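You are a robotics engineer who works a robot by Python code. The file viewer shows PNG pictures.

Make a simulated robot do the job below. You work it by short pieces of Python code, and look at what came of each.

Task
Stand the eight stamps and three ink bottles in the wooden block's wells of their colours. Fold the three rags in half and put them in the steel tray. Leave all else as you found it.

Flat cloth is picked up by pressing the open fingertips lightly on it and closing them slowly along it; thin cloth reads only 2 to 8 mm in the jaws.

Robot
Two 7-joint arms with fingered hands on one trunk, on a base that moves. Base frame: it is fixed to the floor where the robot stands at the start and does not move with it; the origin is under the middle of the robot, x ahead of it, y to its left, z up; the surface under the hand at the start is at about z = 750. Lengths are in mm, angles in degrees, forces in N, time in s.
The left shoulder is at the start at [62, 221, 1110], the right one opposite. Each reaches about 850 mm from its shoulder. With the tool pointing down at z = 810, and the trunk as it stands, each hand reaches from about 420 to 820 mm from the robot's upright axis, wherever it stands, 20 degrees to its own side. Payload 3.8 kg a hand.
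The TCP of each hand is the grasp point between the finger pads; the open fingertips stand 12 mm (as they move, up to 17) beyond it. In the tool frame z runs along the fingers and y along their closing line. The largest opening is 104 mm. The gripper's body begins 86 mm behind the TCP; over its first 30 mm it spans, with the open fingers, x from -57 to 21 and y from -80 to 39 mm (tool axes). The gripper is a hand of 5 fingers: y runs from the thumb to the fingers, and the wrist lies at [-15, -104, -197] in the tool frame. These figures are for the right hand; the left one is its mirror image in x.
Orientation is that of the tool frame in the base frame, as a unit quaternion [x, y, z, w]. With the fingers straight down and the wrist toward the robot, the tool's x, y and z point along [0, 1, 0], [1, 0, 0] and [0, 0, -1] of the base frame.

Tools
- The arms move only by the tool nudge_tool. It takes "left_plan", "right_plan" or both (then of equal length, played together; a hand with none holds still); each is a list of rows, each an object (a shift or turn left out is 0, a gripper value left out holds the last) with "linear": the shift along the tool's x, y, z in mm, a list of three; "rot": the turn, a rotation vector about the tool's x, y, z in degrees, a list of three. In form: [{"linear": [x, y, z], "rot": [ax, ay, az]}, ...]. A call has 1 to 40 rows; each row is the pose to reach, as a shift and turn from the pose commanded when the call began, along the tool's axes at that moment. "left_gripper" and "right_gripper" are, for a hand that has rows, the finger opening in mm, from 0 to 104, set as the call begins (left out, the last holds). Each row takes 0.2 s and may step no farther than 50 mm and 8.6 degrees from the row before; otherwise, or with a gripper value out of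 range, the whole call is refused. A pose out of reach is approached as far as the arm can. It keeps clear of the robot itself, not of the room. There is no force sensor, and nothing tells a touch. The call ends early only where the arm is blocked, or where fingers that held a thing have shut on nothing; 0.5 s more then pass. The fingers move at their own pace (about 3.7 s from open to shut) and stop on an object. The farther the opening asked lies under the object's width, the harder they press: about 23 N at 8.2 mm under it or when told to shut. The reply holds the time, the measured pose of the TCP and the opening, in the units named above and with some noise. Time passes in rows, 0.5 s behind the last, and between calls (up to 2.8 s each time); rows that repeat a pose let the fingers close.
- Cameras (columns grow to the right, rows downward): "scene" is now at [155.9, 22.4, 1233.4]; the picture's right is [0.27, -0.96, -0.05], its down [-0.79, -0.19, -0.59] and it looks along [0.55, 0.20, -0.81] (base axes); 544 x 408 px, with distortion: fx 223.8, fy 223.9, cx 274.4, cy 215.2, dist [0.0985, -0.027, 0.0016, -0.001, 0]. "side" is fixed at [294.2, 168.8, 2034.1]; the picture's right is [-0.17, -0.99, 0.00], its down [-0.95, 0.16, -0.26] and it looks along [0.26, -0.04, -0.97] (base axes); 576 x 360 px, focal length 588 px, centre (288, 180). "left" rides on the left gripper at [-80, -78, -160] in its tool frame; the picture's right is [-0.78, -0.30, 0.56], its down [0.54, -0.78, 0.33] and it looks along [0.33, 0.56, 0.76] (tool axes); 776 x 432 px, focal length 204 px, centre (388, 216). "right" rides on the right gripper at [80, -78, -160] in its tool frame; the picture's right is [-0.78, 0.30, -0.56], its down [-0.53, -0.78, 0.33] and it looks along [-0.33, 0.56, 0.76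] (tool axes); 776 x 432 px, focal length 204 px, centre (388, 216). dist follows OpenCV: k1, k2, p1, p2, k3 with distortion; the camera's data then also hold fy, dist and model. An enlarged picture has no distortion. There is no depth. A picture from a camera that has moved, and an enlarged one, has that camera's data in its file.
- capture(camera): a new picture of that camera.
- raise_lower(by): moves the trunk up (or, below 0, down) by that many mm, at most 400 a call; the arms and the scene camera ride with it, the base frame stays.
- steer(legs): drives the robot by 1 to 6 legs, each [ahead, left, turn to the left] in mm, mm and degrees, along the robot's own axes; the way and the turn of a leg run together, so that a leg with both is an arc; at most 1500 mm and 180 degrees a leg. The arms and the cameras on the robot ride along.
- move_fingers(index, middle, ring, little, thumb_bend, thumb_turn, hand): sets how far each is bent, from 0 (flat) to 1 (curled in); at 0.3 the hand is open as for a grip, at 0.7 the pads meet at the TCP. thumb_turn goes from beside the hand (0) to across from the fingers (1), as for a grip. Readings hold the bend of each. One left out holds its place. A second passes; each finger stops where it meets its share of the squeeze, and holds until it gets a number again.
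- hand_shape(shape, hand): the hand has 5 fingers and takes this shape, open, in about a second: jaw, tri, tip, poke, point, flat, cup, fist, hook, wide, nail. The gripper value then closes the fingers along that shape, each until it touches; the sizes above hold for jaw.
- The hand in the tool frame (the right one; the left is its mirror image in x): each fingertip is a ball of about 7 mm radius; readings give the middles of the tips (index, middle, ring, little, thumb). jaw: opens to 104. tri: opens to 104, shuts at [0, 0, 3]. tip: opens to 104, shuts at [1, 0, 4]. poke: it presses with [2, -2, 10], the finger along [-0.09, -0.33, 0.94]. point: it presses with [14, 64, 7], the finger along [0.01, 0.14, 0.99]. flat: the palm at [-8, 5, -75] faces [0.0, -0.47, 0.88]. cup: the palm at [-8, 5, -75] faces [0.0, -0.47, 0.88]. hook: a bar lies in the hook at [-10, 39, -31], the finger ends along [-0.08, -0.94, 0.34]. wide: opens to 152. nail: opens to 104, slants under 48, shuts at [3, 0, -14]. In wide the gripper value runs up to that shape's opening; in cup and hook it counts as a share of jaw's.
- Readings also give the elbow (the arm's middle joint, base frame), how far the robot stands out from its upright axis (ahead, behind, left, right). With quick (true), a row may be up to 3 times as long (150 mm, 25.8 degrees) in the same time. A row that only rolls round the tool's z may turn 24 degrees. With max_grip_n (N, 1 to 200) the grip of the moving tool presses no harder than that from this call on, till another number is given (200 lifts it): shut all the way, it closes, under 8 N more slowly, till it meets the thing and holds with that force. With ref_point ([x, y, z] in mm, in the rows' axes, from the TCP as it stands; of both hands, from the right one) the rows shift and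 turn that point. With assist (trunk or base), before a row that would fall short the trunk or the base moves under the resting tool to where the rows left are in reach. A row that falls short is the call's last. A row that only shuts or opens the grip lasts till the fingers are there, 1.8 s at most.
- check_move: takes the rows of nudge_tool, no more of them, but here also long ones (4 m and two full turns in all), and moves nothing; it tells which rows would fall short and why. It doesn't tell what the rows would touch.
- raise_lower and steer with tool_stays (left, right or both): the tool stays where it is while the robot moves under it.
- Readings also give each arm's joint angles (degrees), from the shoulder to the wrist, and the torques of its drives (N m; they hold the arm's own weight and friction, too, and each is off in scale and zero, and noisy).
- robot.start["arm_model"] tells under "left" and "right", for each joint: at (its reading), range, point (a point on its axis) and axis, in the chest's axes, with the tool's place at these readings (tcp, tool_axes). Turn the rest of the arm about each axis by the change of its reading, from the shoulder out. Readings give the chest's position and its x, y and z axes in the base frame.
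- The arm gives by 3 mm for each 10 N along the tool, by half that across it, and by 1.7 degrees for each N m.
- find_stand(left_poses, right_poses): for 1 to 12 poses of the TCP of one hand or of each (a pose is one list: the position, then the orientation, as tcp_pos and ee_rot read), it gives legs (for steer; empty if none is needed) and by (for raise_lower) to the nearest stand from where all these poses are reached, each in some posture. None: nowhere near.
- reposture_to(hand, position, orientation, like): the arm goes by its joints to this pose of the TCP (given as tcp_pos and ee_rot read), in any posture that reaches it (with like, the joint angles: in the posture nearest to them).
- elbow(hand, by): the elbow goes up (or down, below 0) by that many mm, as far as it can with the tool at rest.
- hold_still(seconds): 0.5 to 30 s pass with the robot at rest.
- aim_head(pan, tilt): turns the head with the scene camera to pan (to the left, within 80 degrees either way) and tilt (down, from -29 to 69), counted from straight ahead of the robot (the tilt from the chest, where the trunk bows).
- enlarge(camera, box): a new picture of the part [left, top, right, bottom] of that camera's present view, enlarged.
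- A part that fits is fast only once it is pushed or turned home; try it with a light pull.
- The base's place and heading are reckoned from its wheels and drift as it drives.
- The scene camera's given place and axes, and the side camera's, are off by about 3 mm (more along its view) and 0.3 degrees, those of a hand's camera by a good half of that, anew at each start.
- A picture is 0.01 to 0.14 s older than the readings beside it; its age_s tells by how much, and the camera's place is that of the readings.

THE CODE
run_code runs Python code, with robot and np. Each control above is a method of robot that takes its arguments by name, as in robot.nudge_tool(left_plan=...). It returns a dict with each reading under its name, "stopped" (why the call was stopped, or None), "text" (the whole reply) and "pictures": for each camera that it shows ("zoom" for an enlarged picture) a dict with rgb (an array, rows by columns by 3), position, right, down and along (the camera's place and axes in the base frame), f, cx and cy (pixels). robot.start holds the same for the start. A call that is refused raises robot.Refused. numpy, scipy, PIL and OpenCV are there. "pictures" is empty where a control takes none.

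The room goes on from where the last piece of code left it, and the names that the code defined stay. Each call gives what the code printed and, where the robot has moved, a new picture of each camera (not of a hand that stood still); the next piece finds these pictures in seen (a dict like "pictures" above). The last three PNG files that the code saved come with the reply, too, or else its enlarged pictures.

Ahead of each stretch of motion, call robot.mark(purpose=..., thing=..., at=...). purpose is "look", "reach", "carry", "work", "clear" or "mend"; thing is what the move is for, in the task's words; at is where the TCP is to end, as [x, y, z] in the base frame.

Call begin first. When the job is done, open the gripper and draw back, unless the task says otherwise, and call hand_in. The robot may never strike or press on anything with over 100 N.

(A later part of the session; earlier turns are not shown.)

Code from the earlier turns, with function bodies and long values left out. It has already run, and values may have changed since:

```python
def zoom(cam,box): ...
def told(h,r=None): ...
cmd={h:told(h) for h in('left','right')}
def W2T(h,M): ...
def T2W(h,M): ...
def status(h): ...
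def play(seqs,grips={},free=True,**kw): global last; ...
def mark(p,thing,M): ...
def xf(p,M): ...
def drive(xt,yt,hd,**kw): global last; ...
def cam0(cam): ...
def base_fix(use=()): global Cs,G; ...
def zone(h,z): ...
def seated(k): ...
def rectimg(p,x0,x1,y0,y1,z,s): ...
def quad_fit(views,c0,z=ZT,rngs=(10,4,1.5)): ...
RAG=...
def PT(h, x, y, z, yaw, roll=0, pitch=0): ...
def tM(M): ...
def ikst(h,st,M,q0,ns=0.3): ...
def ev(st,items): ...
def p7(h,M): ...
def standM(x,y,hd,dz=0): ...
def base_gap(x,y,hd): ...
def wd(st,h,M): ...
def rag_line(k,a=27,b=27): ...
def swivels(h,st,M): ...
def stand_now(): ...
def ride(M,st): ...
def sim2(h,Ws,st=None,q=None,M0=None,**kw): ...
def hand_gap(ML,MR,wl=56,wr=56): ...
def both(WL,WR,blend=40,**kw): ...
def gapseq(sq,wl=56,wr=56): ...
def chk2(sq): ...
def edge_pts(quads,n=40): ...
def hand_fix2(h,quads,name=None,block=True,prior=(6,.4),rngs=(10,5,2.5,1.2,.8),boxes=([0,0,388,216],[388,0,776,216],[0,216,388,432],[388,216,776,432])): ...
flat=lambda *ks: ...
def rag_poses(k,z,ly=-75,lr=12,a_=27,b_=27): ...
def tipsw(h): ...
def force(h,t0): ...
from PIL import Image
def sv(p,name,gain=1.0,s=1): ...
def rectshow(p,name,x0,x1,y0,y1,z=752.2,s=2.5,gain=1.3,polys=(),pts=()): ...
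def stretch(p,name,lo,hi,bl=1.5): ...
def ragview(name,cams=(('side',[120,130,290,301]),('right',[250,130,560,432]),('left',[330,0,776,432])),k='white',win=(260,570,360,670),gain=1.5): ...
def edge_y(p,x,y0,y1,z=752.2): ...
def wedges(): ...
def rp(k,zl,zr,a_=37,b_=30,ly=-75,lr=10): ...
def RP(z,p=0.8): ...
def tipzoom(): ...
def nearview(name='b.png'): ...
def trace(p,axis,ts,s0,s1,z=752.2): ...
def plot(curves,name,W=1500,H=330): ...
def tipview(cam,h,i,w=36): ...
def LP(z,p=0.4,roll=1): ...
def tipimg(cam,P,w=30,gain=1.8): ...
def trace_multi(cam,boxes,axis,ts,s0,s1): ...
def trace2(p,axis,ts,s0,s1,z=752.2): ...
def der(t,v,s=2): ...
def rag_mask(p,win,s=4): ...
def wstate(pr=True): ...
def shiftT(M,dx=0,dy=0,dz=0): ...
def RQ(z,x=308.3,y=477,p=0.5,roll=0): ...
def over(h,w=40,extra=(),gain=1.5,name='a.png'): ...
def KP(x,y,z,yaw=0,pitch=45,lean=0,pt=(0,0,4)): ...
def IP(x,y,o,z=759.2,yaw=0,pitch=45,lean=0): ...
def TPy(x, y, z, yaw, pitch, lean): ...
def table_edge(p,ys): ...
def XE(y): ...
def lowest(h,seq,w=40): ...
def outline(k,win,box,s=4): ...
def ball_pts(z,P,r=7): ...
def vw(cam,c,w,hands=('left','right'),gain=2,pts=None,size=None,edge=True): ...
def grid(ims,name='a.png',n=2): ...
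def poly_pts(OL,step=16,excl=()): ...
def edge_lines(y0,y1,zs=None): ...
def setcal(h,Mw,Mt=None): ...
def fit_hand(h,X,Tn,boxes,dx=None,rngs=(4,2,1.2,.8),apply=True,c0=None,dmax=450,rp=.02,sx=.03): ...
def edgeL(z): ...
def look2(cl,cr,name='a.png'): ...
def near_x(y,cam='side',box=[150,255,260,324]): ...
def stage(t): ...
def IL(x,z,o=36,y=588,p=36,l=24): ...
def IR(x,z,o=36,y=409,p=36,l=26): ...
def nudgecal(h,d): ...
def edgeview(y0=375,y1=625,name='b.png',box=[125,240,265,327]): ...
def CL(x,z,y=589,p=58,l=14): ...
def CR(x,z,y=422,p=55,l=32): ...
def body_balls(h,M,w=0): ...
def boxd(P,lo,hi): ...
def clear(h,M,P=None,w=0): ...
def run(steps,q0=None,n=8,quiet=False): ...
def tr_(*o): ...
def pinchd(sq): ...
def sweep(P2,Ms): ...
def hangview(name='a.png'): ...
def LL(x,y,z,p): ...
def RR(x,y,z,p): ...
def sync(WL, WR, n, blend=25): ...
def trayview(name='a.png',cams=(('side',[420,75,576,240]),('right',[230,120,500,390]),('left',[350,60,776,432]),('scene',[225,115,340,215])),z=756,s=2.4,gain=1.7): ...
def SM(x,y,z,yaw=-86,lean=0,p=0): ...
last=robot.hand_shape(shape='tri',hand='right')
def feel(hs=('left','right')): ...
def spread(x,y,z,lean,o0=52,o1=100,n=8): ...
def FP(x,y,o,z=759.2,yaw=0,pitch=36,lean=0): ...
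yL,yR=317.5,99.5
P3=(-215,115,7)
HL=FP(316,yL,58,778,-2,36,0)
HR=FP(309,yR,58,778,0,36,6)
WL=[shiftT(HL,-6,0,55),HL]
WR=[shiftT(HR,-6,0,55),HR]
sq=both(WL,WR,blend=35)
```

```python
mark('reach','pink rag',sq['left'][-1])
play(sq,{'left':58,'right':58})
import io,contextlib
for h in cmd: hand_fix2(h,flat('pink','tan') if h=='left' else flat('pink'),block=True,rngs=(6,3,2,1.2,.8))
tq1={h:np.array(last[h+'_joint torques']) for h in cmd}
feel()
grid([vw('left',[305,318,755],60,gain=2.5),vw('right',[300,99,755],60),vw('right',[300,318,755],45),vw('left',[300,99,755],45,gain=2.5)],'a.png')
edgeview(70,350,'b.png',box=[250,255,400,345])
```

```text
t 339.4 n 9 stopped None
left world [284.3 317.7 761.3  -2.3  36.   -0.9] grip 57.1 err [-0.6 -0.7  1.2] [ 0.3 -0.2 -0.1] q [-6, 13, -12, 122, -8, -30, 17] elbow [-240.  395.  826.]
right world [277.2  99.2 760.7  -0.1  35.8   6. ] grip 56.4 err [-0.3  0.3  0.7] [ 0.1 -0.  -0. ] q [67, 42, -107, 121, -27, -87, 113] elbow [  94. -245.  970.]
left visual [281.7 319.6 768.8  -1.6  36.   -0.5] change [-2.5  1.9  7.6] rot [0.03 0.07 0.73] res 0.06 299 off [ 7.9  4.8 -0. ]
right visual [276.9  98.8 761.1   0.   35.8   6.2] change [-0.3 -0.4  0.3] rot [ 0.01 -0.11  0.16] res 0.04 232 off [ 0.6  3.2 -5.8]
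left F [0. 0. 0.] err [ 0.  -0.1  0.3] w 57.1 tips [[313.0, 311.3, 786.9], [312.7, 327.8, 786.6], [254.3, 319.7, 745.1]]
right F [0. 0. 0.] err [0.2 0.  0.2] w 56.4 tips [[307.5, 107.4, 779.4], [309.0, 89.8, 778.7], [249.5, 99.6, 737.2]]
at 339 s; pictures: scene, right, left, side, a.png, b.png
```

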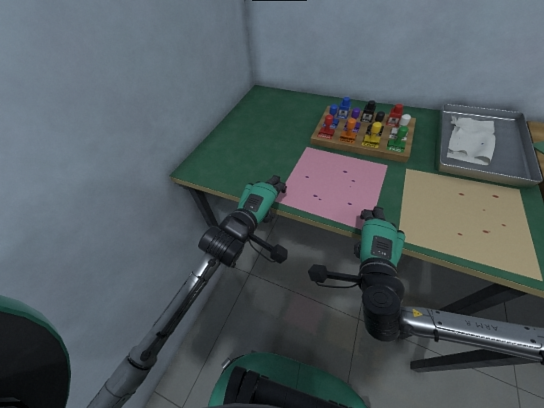

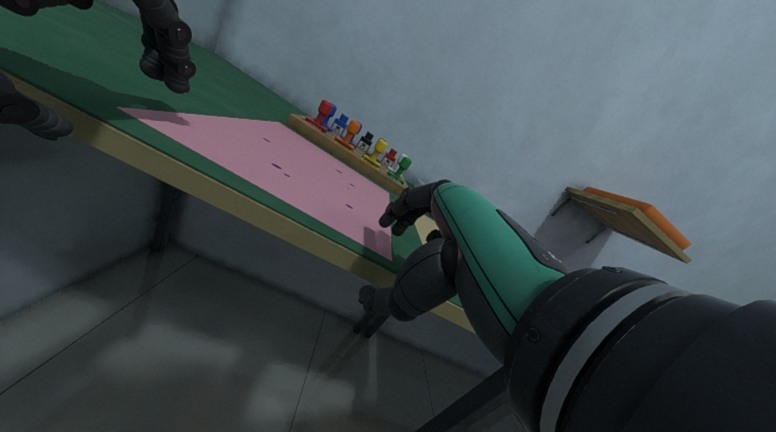

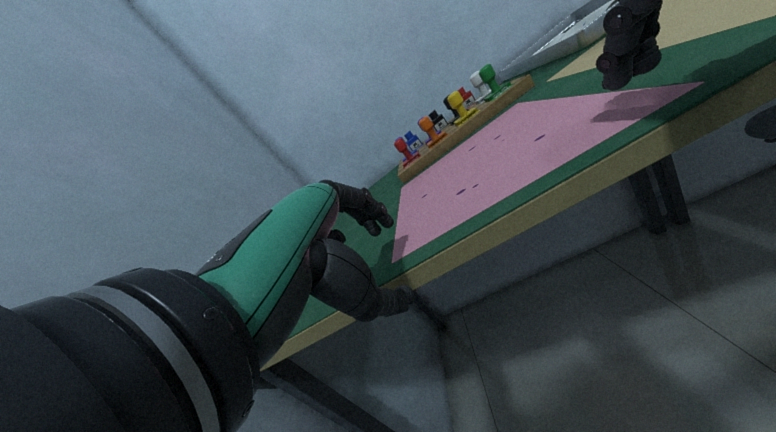

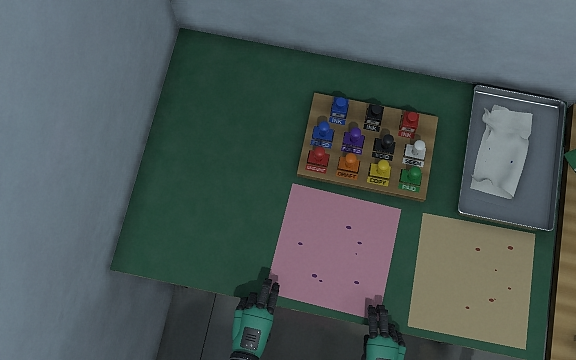

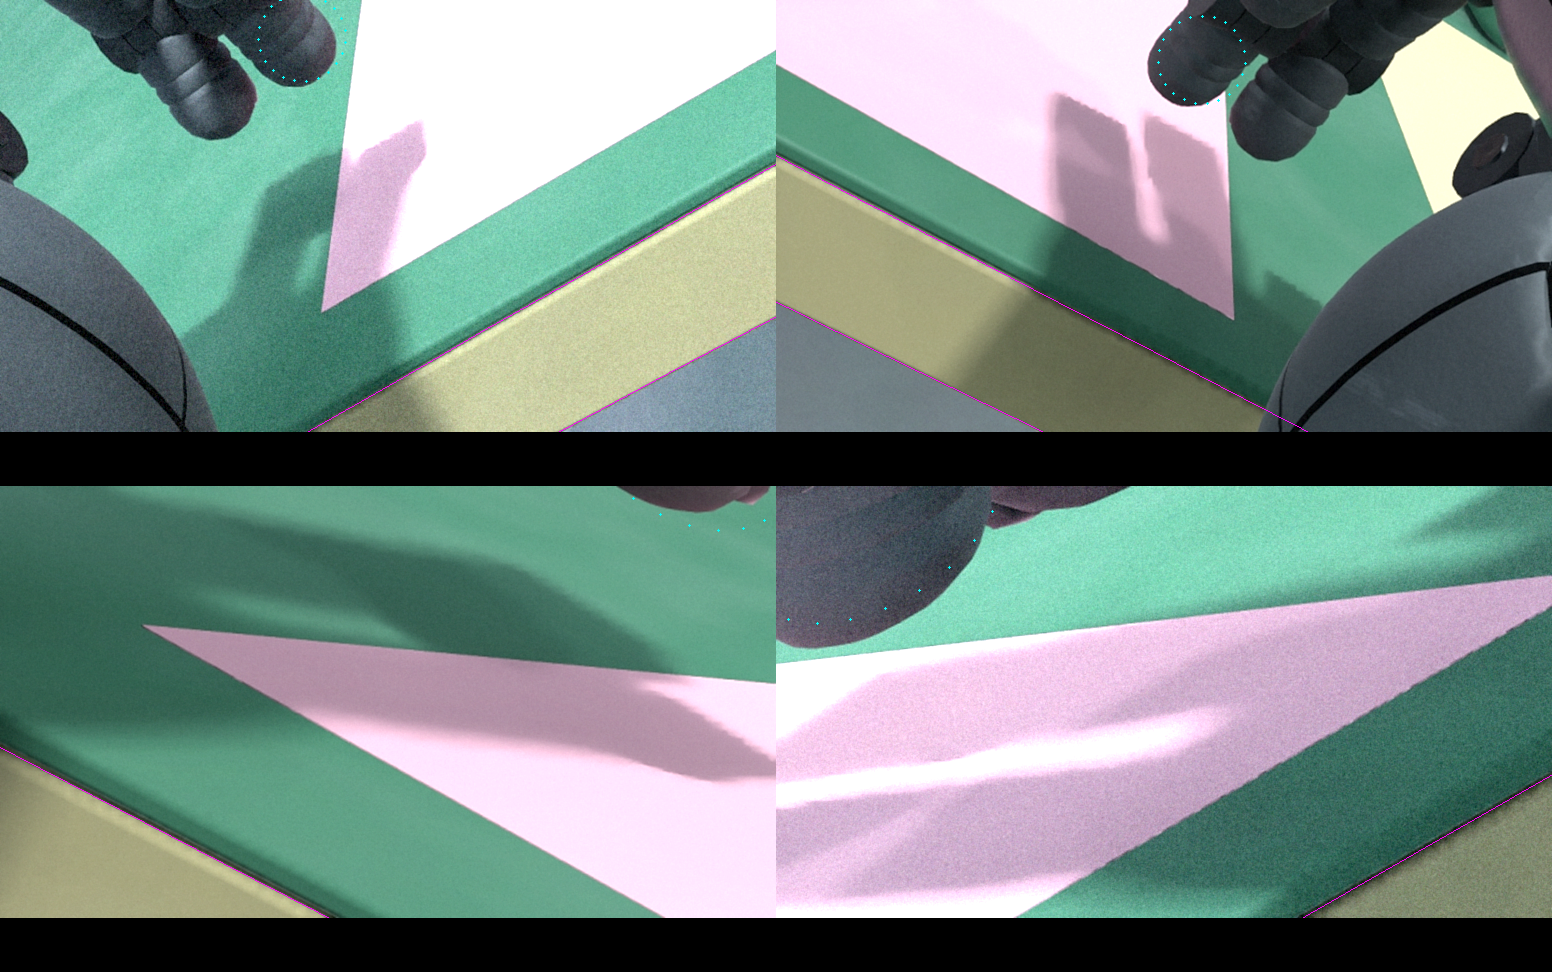

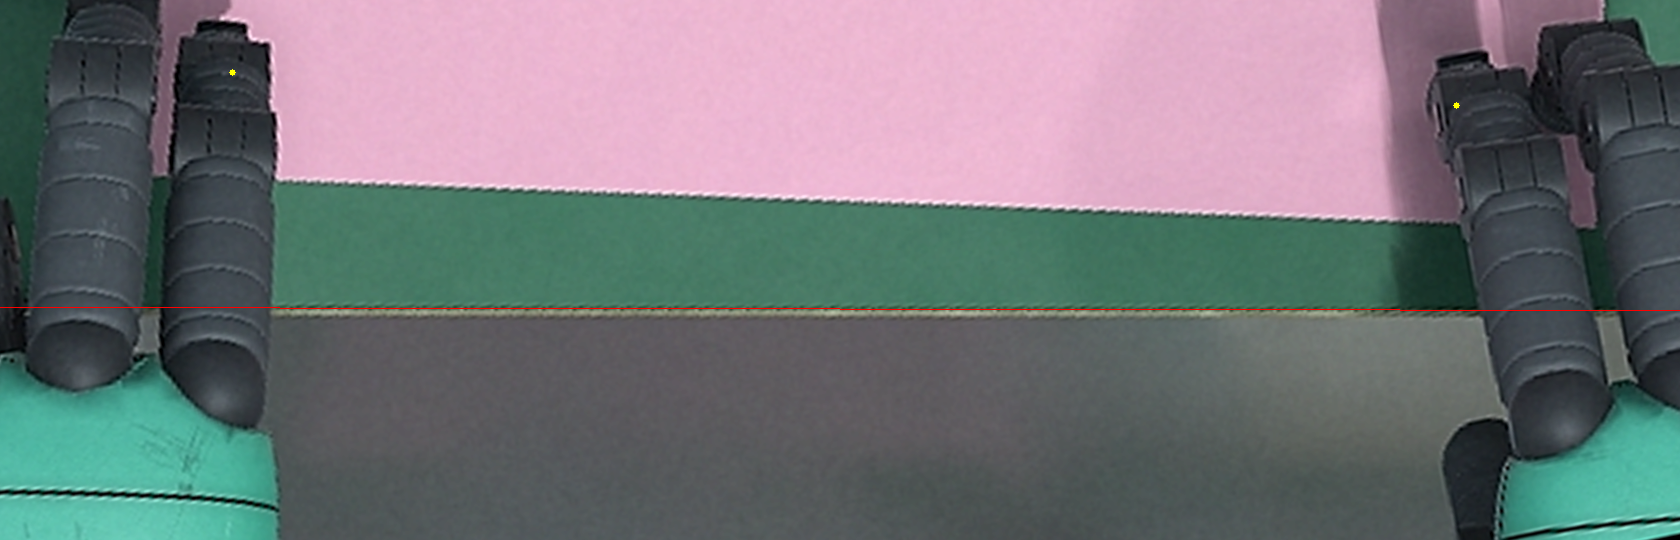

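```python
yL,yR=315.5,100
def FL(x,z,y=None): return FP(x,yL if y is None else y,57,z,-2,36,0)
def FR(x,z,y=None): return FP(x,yR if y is None else y,57,z,0,36,5)
def draw_rows(xl,xr,zl0,zr0,zl,zr,xe=277.5):
    L=[FL(xl-2,zl0-8),FL(xl,(zl0+zl)/2-5),FL(xl,zl+3),FL(xl,zl)]+[FL(xl+(xe-xl)*s,zl) for s in (.07,.24,.44,.64,.83,.96,1)]
    Rr=[FR(xr-1,zr0-6),FR(xr,(zr0+zr)/2-4),FR(xr,zr+3),FR(xr,zr)]+[FR(xr+(xe-xr)*s,zr) for s in (.07,.24,.44,.64,.83,.96,1)]
    return {'left':[W2T('left',M) for M in L],'right':[W2T('right',M) for M in Rr]}
sq=draw_rows(320,312,786,779,754.8,755.6)
print(gapseq(sq,57,57),lowest('left',sq['left'],57),lowest('right',sq['right'],57)); chk2(sq)
mark('work','pink rag',sq['left'][-1])
play(sq); feel()
grid([vw('left',[272,315,755],60,gain=2),vw('right',[272,100,755],60,gain=1.7),vw('right',[272,315,755],50,gain=1.7),vw('left',[272,100,755],55,gain=2)],'a.png')
edgeview(70,350,'b.png',box=[250,255,400,345])
```

```text
18 [7, 6, -2, -5, -5, -5, -5, -5, -5, -5, -5] [13, 3, -2, -5, -5, -5, -5, -5, -5, -5, -5]
check: every row is in reach
t 342.1 n 11 stopped None
left world [247.2 316.5 738.8  -1.7  36.4  -1.4] grip 57.5 err [ 0.7 -0.3  1.7] [-0.4 -0.3  0.1] q [-14, 12, -11, 122, -10, -22, 17] elbow [-279.  386.  836.]
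right world [249.6  99.4 741.7   0.2  36.7   5.1] grip 58.5 err [ 2.8 -1.4  3.7] [-0.3 -0.8  0.2] q [64, 40, -109, 120, -31, -92, 114] elbow [  89. -236.  953.]
left F [ 9.  -0.2  2. ] err [ 0.8 -0.1  1.7] w 57.5 tips [[277.5, 306.6, 756.2], [280.5, 323.9, 757.7], [219.3, 316.5, 714.3]]
right F [6.7 1.5 6.4] err [ 3.2 -0.3  3.7] w 58.5 tips [[280.4, 109.6, 760.7], [283.2, 92.1, 761.6], [222.5, 99.4, 717.9]]
at 343 s; pictures: scene, right, left, side, a.png, b.png
```

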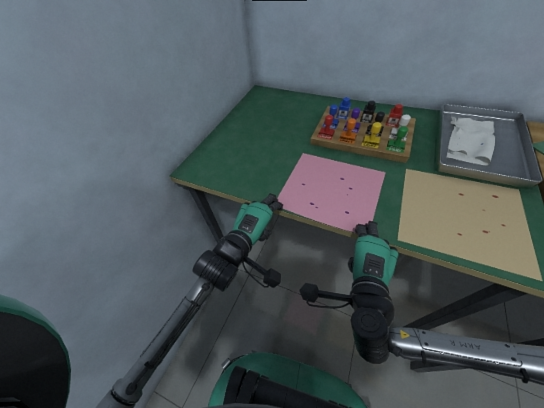

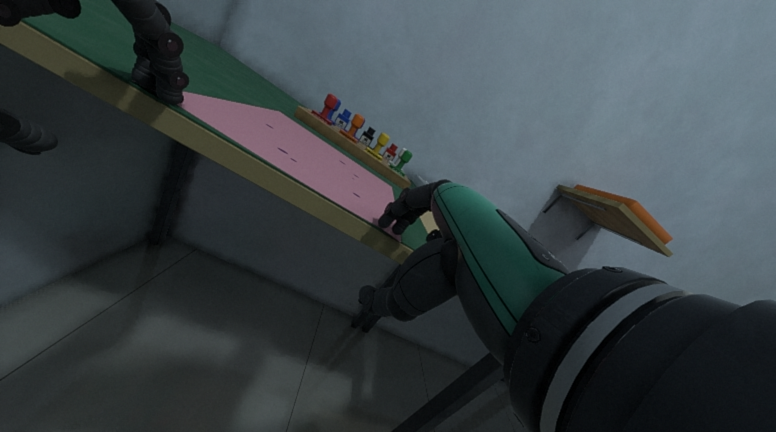

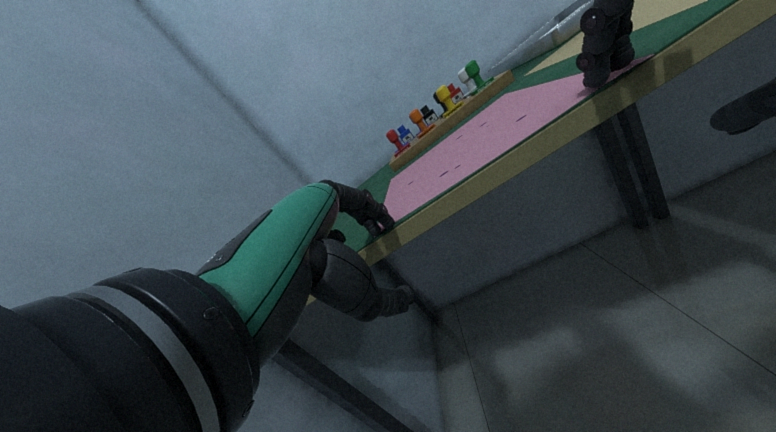

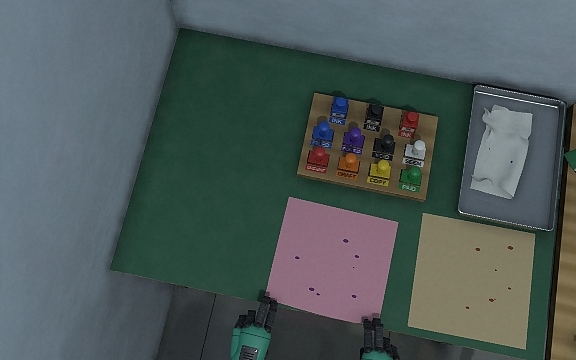

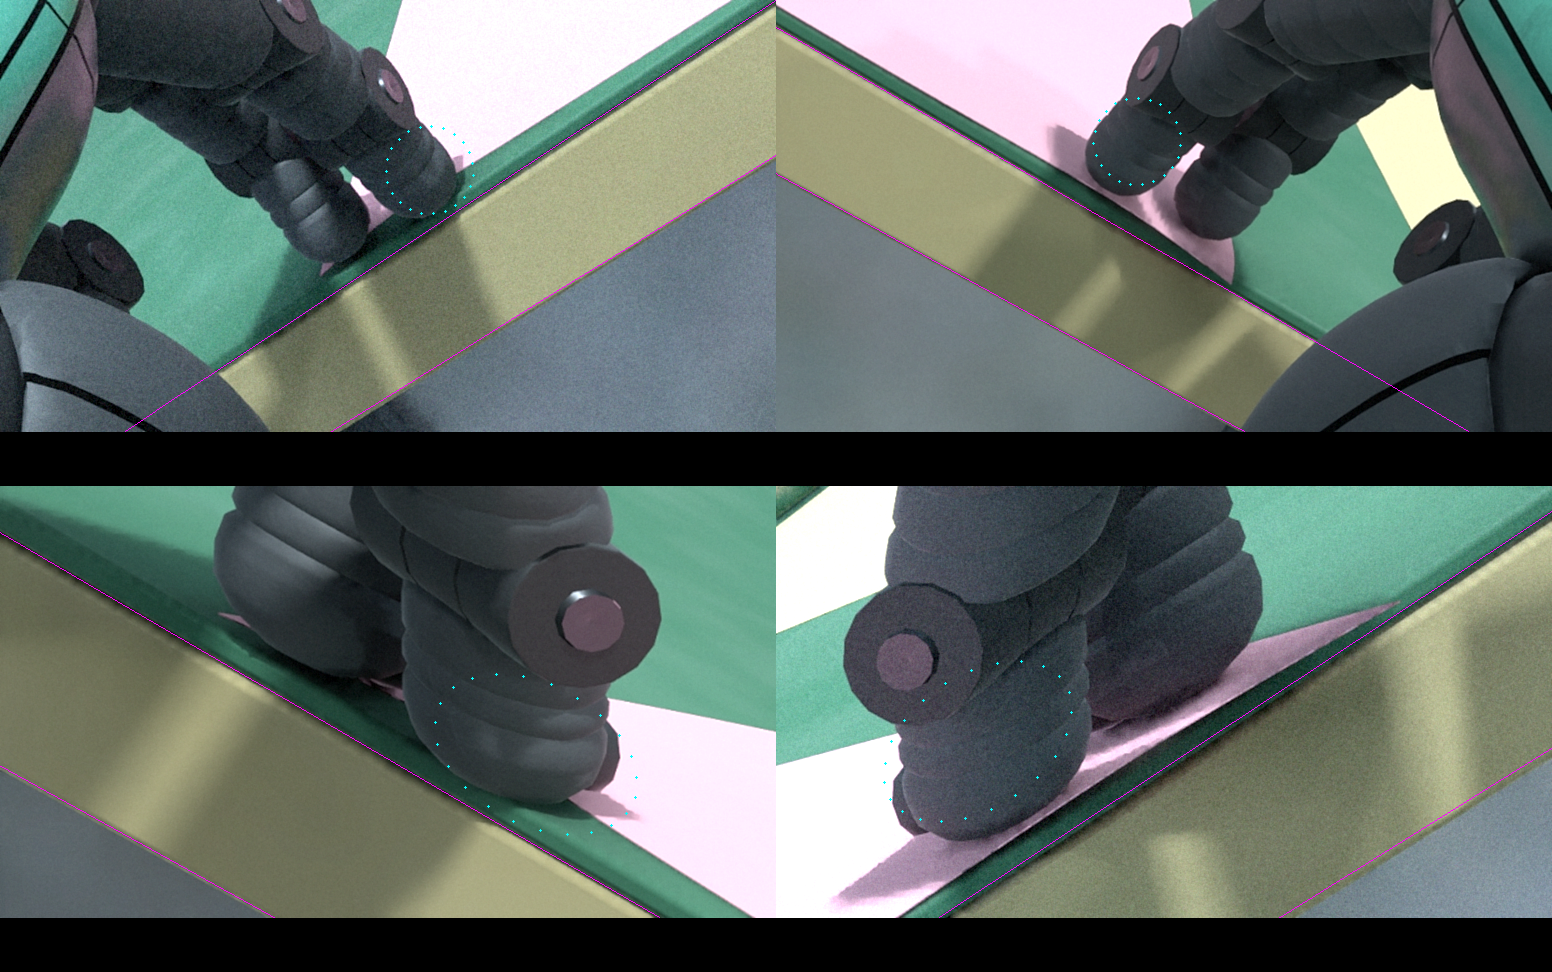

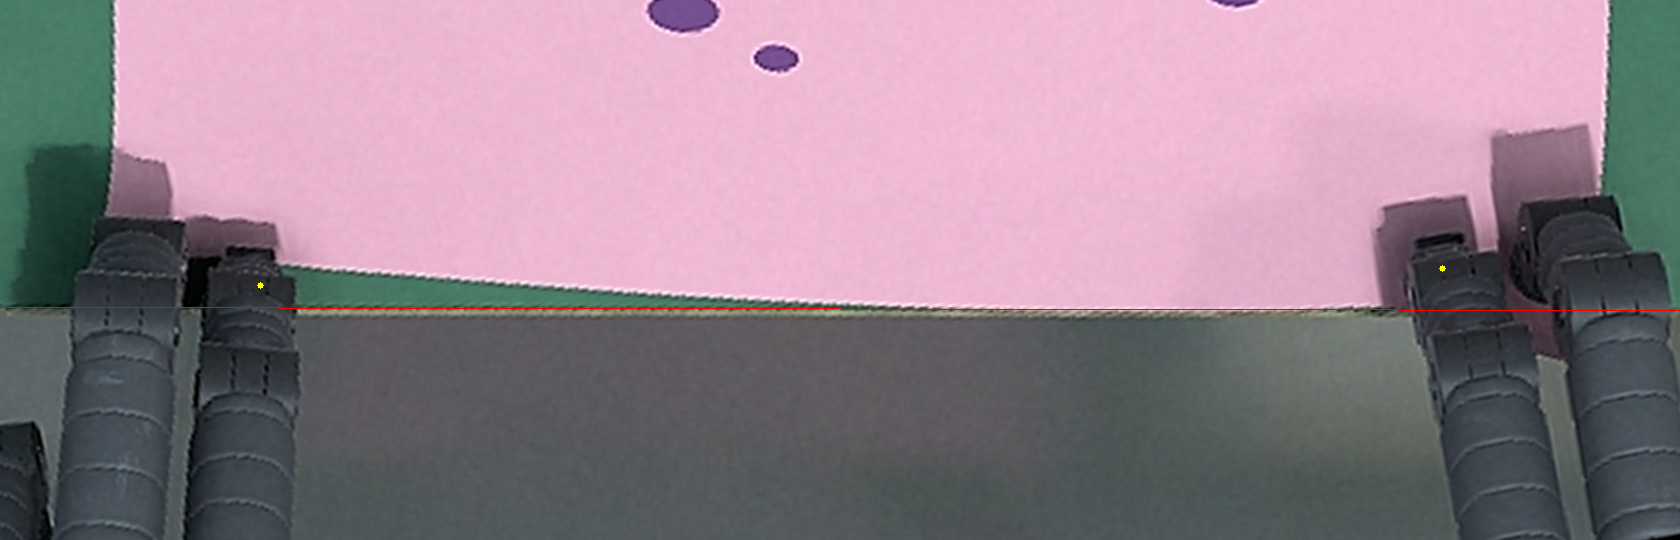

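```python
nudgecal('left',[-.5,2,2.7]); nudgecal('right',[-.7,0,-1.3]); feel()
p=xf(zoom('side',[255,185,410,335]),cam0('side')); a=rectshow(p,'',250,560,60,350,s=3,polys=[RAG['pink'],[(XE(360),360),(XE(50),50)]],pts=[tipsw(h)[0] for h in cmd],gain=1.4)
Image.fromarray(a).save('a.png')
grid([vw('left',[275,210,753],50,gain=1.6),vw('right',[275,210,753],50,gain=1.4),vw('scene',[285,210,753],45,gain=1.5),vw('side',[285,100,753],18,gain=1.6)],'b.png')
```

```text
left F [ 9.  -0.2  2. ] err [ 0.8 -0.1  1.7] w 57.5 tips [[277.0, 308.6, 758.9], [280.0, 325.9, 760.4], [218.8, 318.5, 717.0]]
right F [6.7 1.5 6.4] err [ 3.2 -0.3  3.7] w 58.5 tips [[279.7, 109.6, 759.4], [282.5, 92.1, 760.3], [221.8, 99.4, 716.6]]
at 343 s; pictures: a.png, b.png
```

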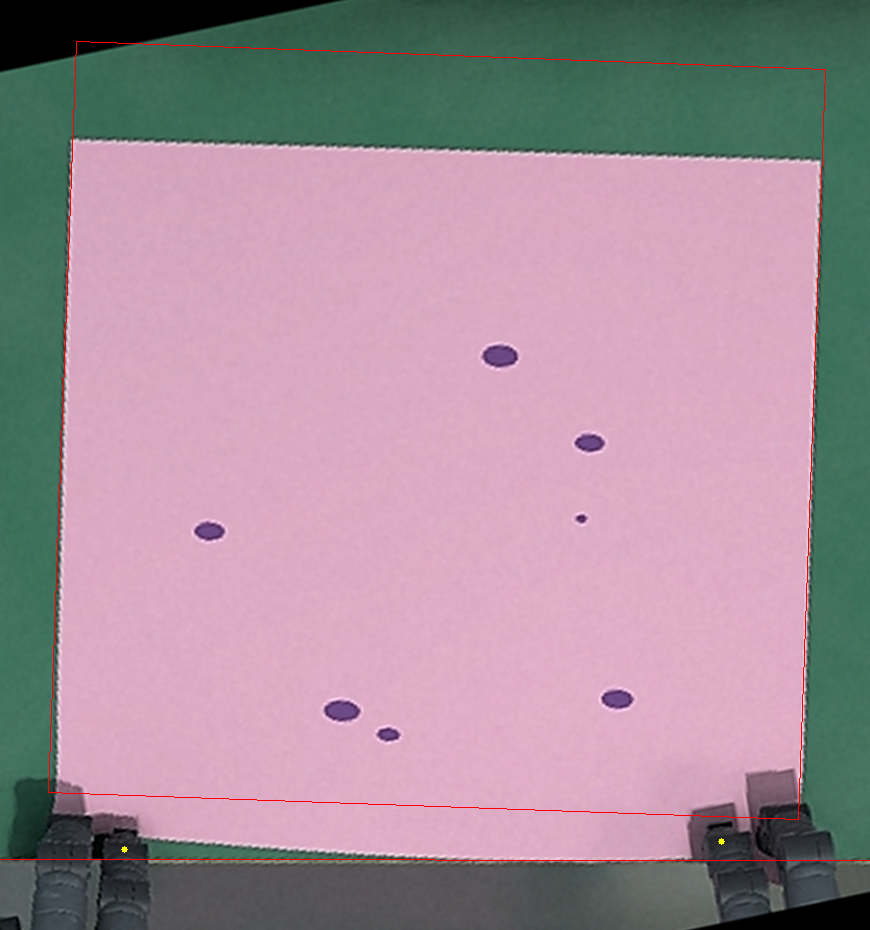

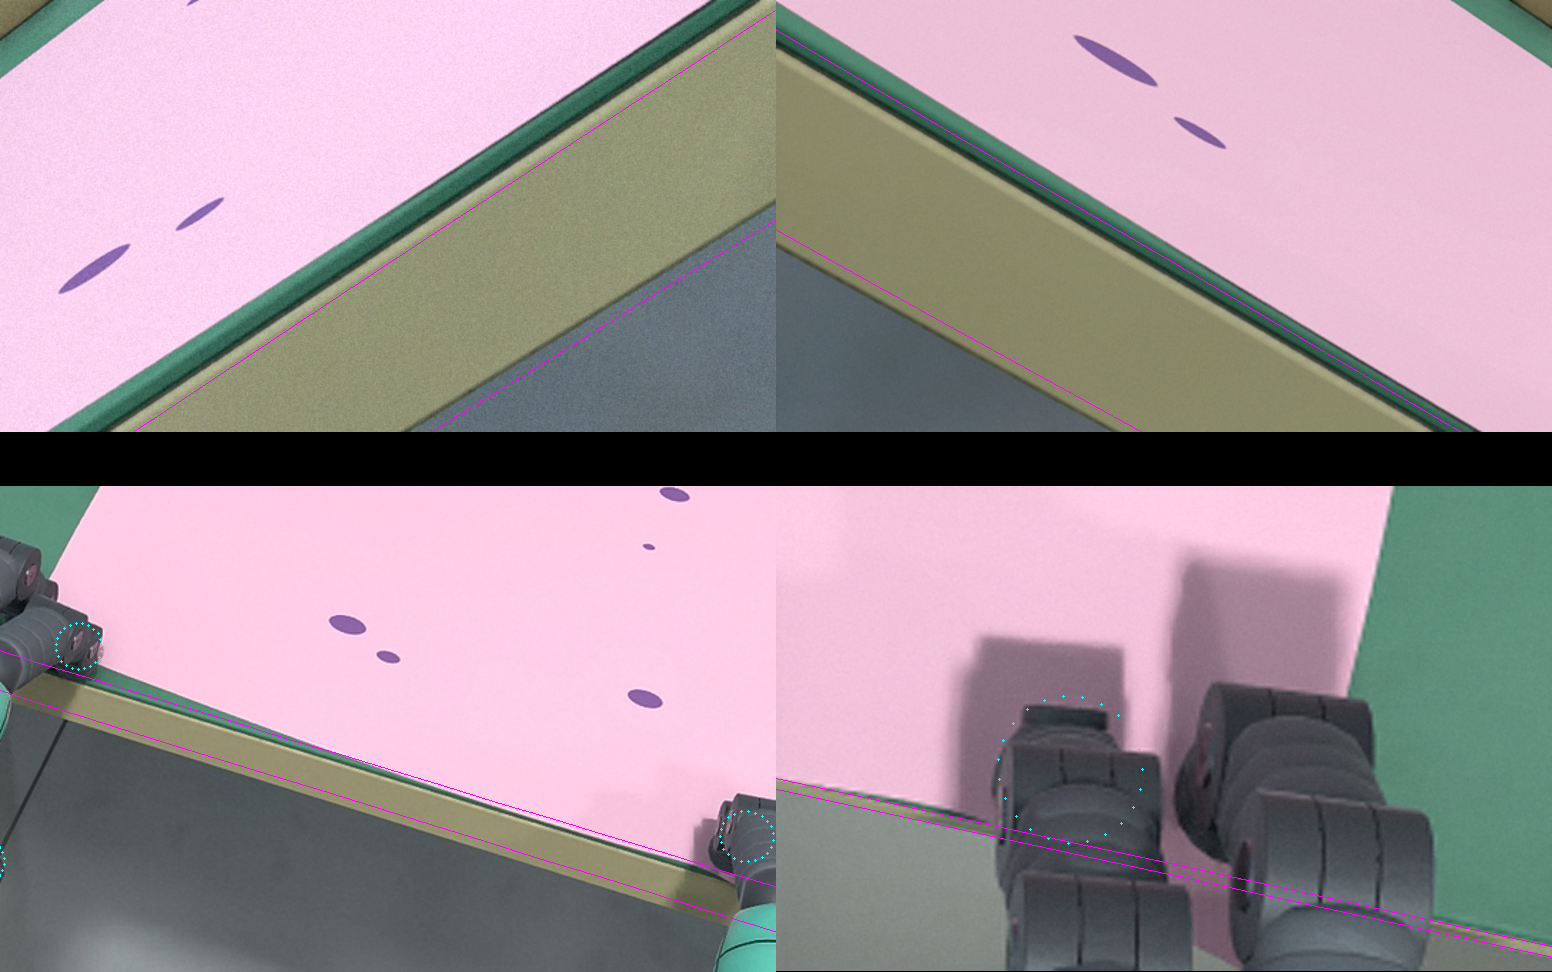

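```python
yL,yR=315,100
def stroke(xl0,xr0,xl,xr,zl,zr,xe=275.5):
    def one(F,x0,x,z):
        return [F(x0+1,z+7),F(x0+(x-x0)*.45,z+11),F(x-2,z+10),F(x,z+4),F(x,z)]+[F(x+(xe-x)*s,z) for s in (.06,.3,.62,.88,1)]
    return {'left':[W2T('left',M) for M in one(FL,xl0,xl,zl)],'right':[W2T('right',M) for M in one(FR,xr0,xr,zr)]}
sq=stroke(277,277,301,295,755,755)
print(gapseq(sq,57,57)); chk2(sq)
mark('work','pink rag',sq['left'][-1])
play(sq); feel()
grid([vw('left',[268,315,755],60,gain=2),vw('right',[268,100,755],60,gain=1.7),vw('right',[268,315,755],55,gain=1.7),vw('left',[268,100,755],60,gain=2)],'a.png')
edgeview(70,350,'b.png',box=[250,255,400,345])
```

```text
18
check: every row is in reach
t 345.1 n 10 stopped None
left world [246.2 315.7 741.1  -1.6  36.6  -1.4] grip 59.2 err [ 1.5 -0.9  3.8] [-0.6 -0.5  0.1] q [-15, 12, -11, 122, -11, -22, 17] elbow [-280.  382.  836.]
right world [247.   99.1 739.6   0.1  36.4   5. ] grip 60.2 err [ 2.1 -1.5  2.2] [-0.3 -0.5  0.1] q [64, 40, -110, 121, -31, -92, 113] elbow [  89. -236.  953.]
left F [9.  1.  3.8] err [ 1.8 -0.3  3.8] w 59.2 tips [[277.6, 306.0, 760.4], [279.4, 323.2, 760.1], [218.3, 315.7, 716.4]]
right F [4.7 1.7 2.9] err [ 2.5 -0.6  2.2] w 60.2 tips [[279.1, 108.5, 760.4], [281.9, 89.3, 760.4], [219.8, 99.1, 716.0]]
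at 347 s; pictures: scene, side, a.png, b.png
```

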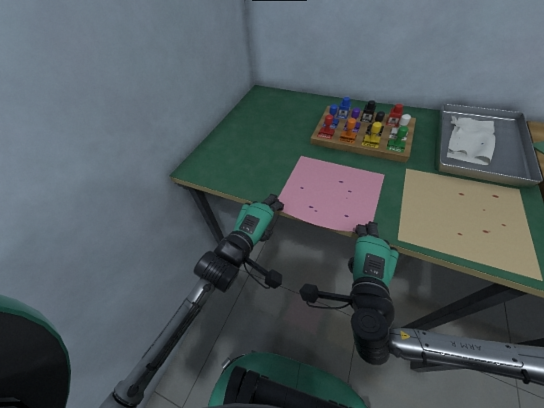

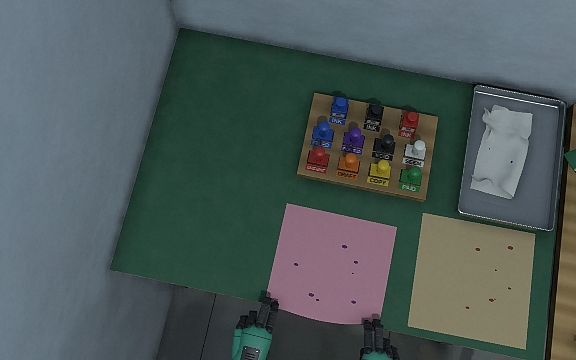

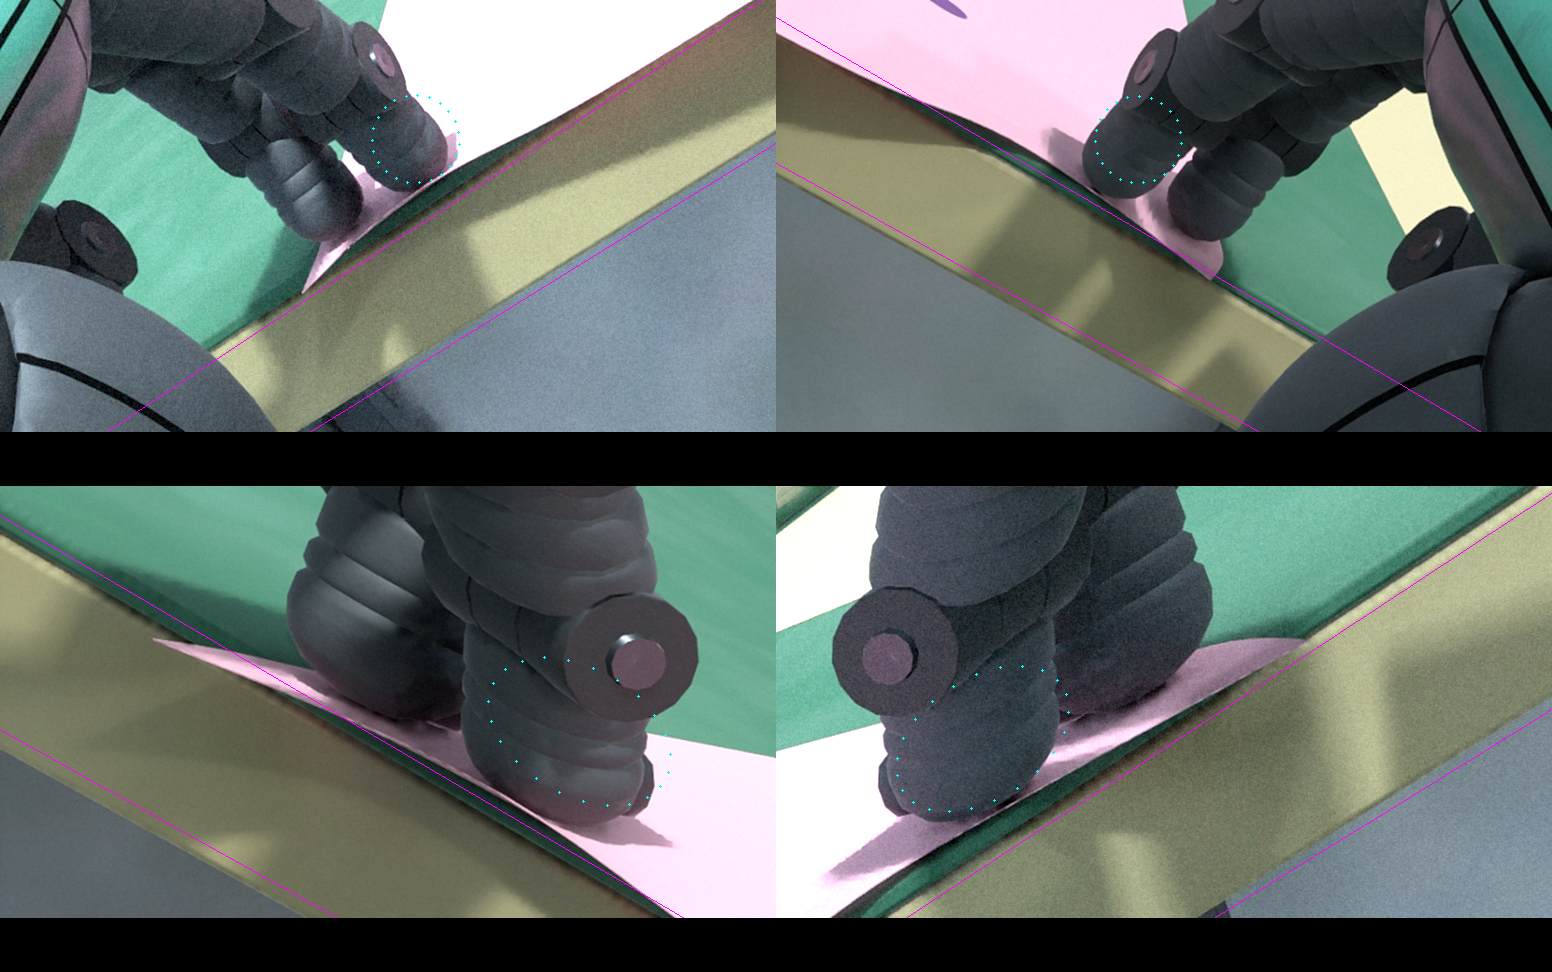

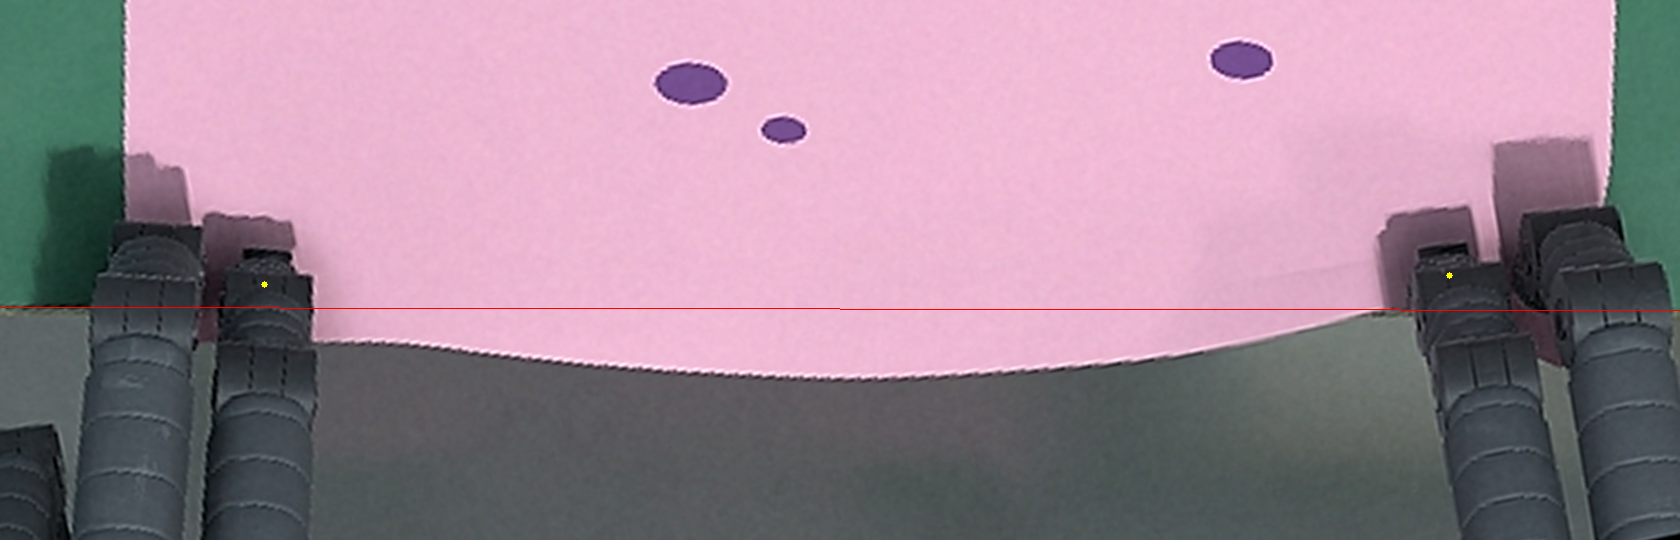

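```python
def over(F): return [F(x,z) for x,z in ((274,755),(271.5,755),(269,754.8),(267,754.3),(266,754.3),(267.5,759),(272,766),(278,769),(280,769))]
sq={'left':[W2T('left',M) for M in over(FL)],'right':[W2T('right',M) for M in over(FR)]}
chk2(sq); mark('work','pink rag',sq['left'][-1])
play(sq); feel()
grid([vw('left',[268,315,755],60,gain=2),vw('right',[268,100,755],60,gain=1.7),vw('right',[268,315,755],65,gain=1.7),vw('left',[268,100,755],70,gain=2)],'a.png')
edgeview(70,350,'b.png',box=[250,255,400,345])
```

```text
check: every row is in reach
t 349.7 n 9 stopped None
left world [248.2 316.2 750.3  -1.6  35.9  -1.4] grip 56.1 err [-0.7  0.4 -1. ] [-0.4  0.2  0.1] q [-14, 12, -11, 124, -10, -24, 16] elbow [-276.  386.  835.]
right world [249.   99.5 751.8   0.3  35.9   5. ] grip 56.4 err [ 0.1 -0.1  0.4] [-0.1 -0.1  0.2] q [64, 41, -108, 123, -30, -92, 112] elbow [  89. -240.  957.]
left F [ 5.1  1.  -1. ] err [-0.8  0.1 -1. ] w 56.1 tips [[279.3, 306.2, 767.5], [280.5, 322.8, 768.1], [220.0, 316.1, 726.0]]
right F [-0.1  0.   0.8] err [ 0.1 -0.1  0.4] w 56.4 tips [[280.1, 107.9, 770.1], [280.8, 91.3, 768.9], [221.7, 99.6, 728.4]]
at 350 s; pictures: scene, right, left, side, a.png, b.png
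```

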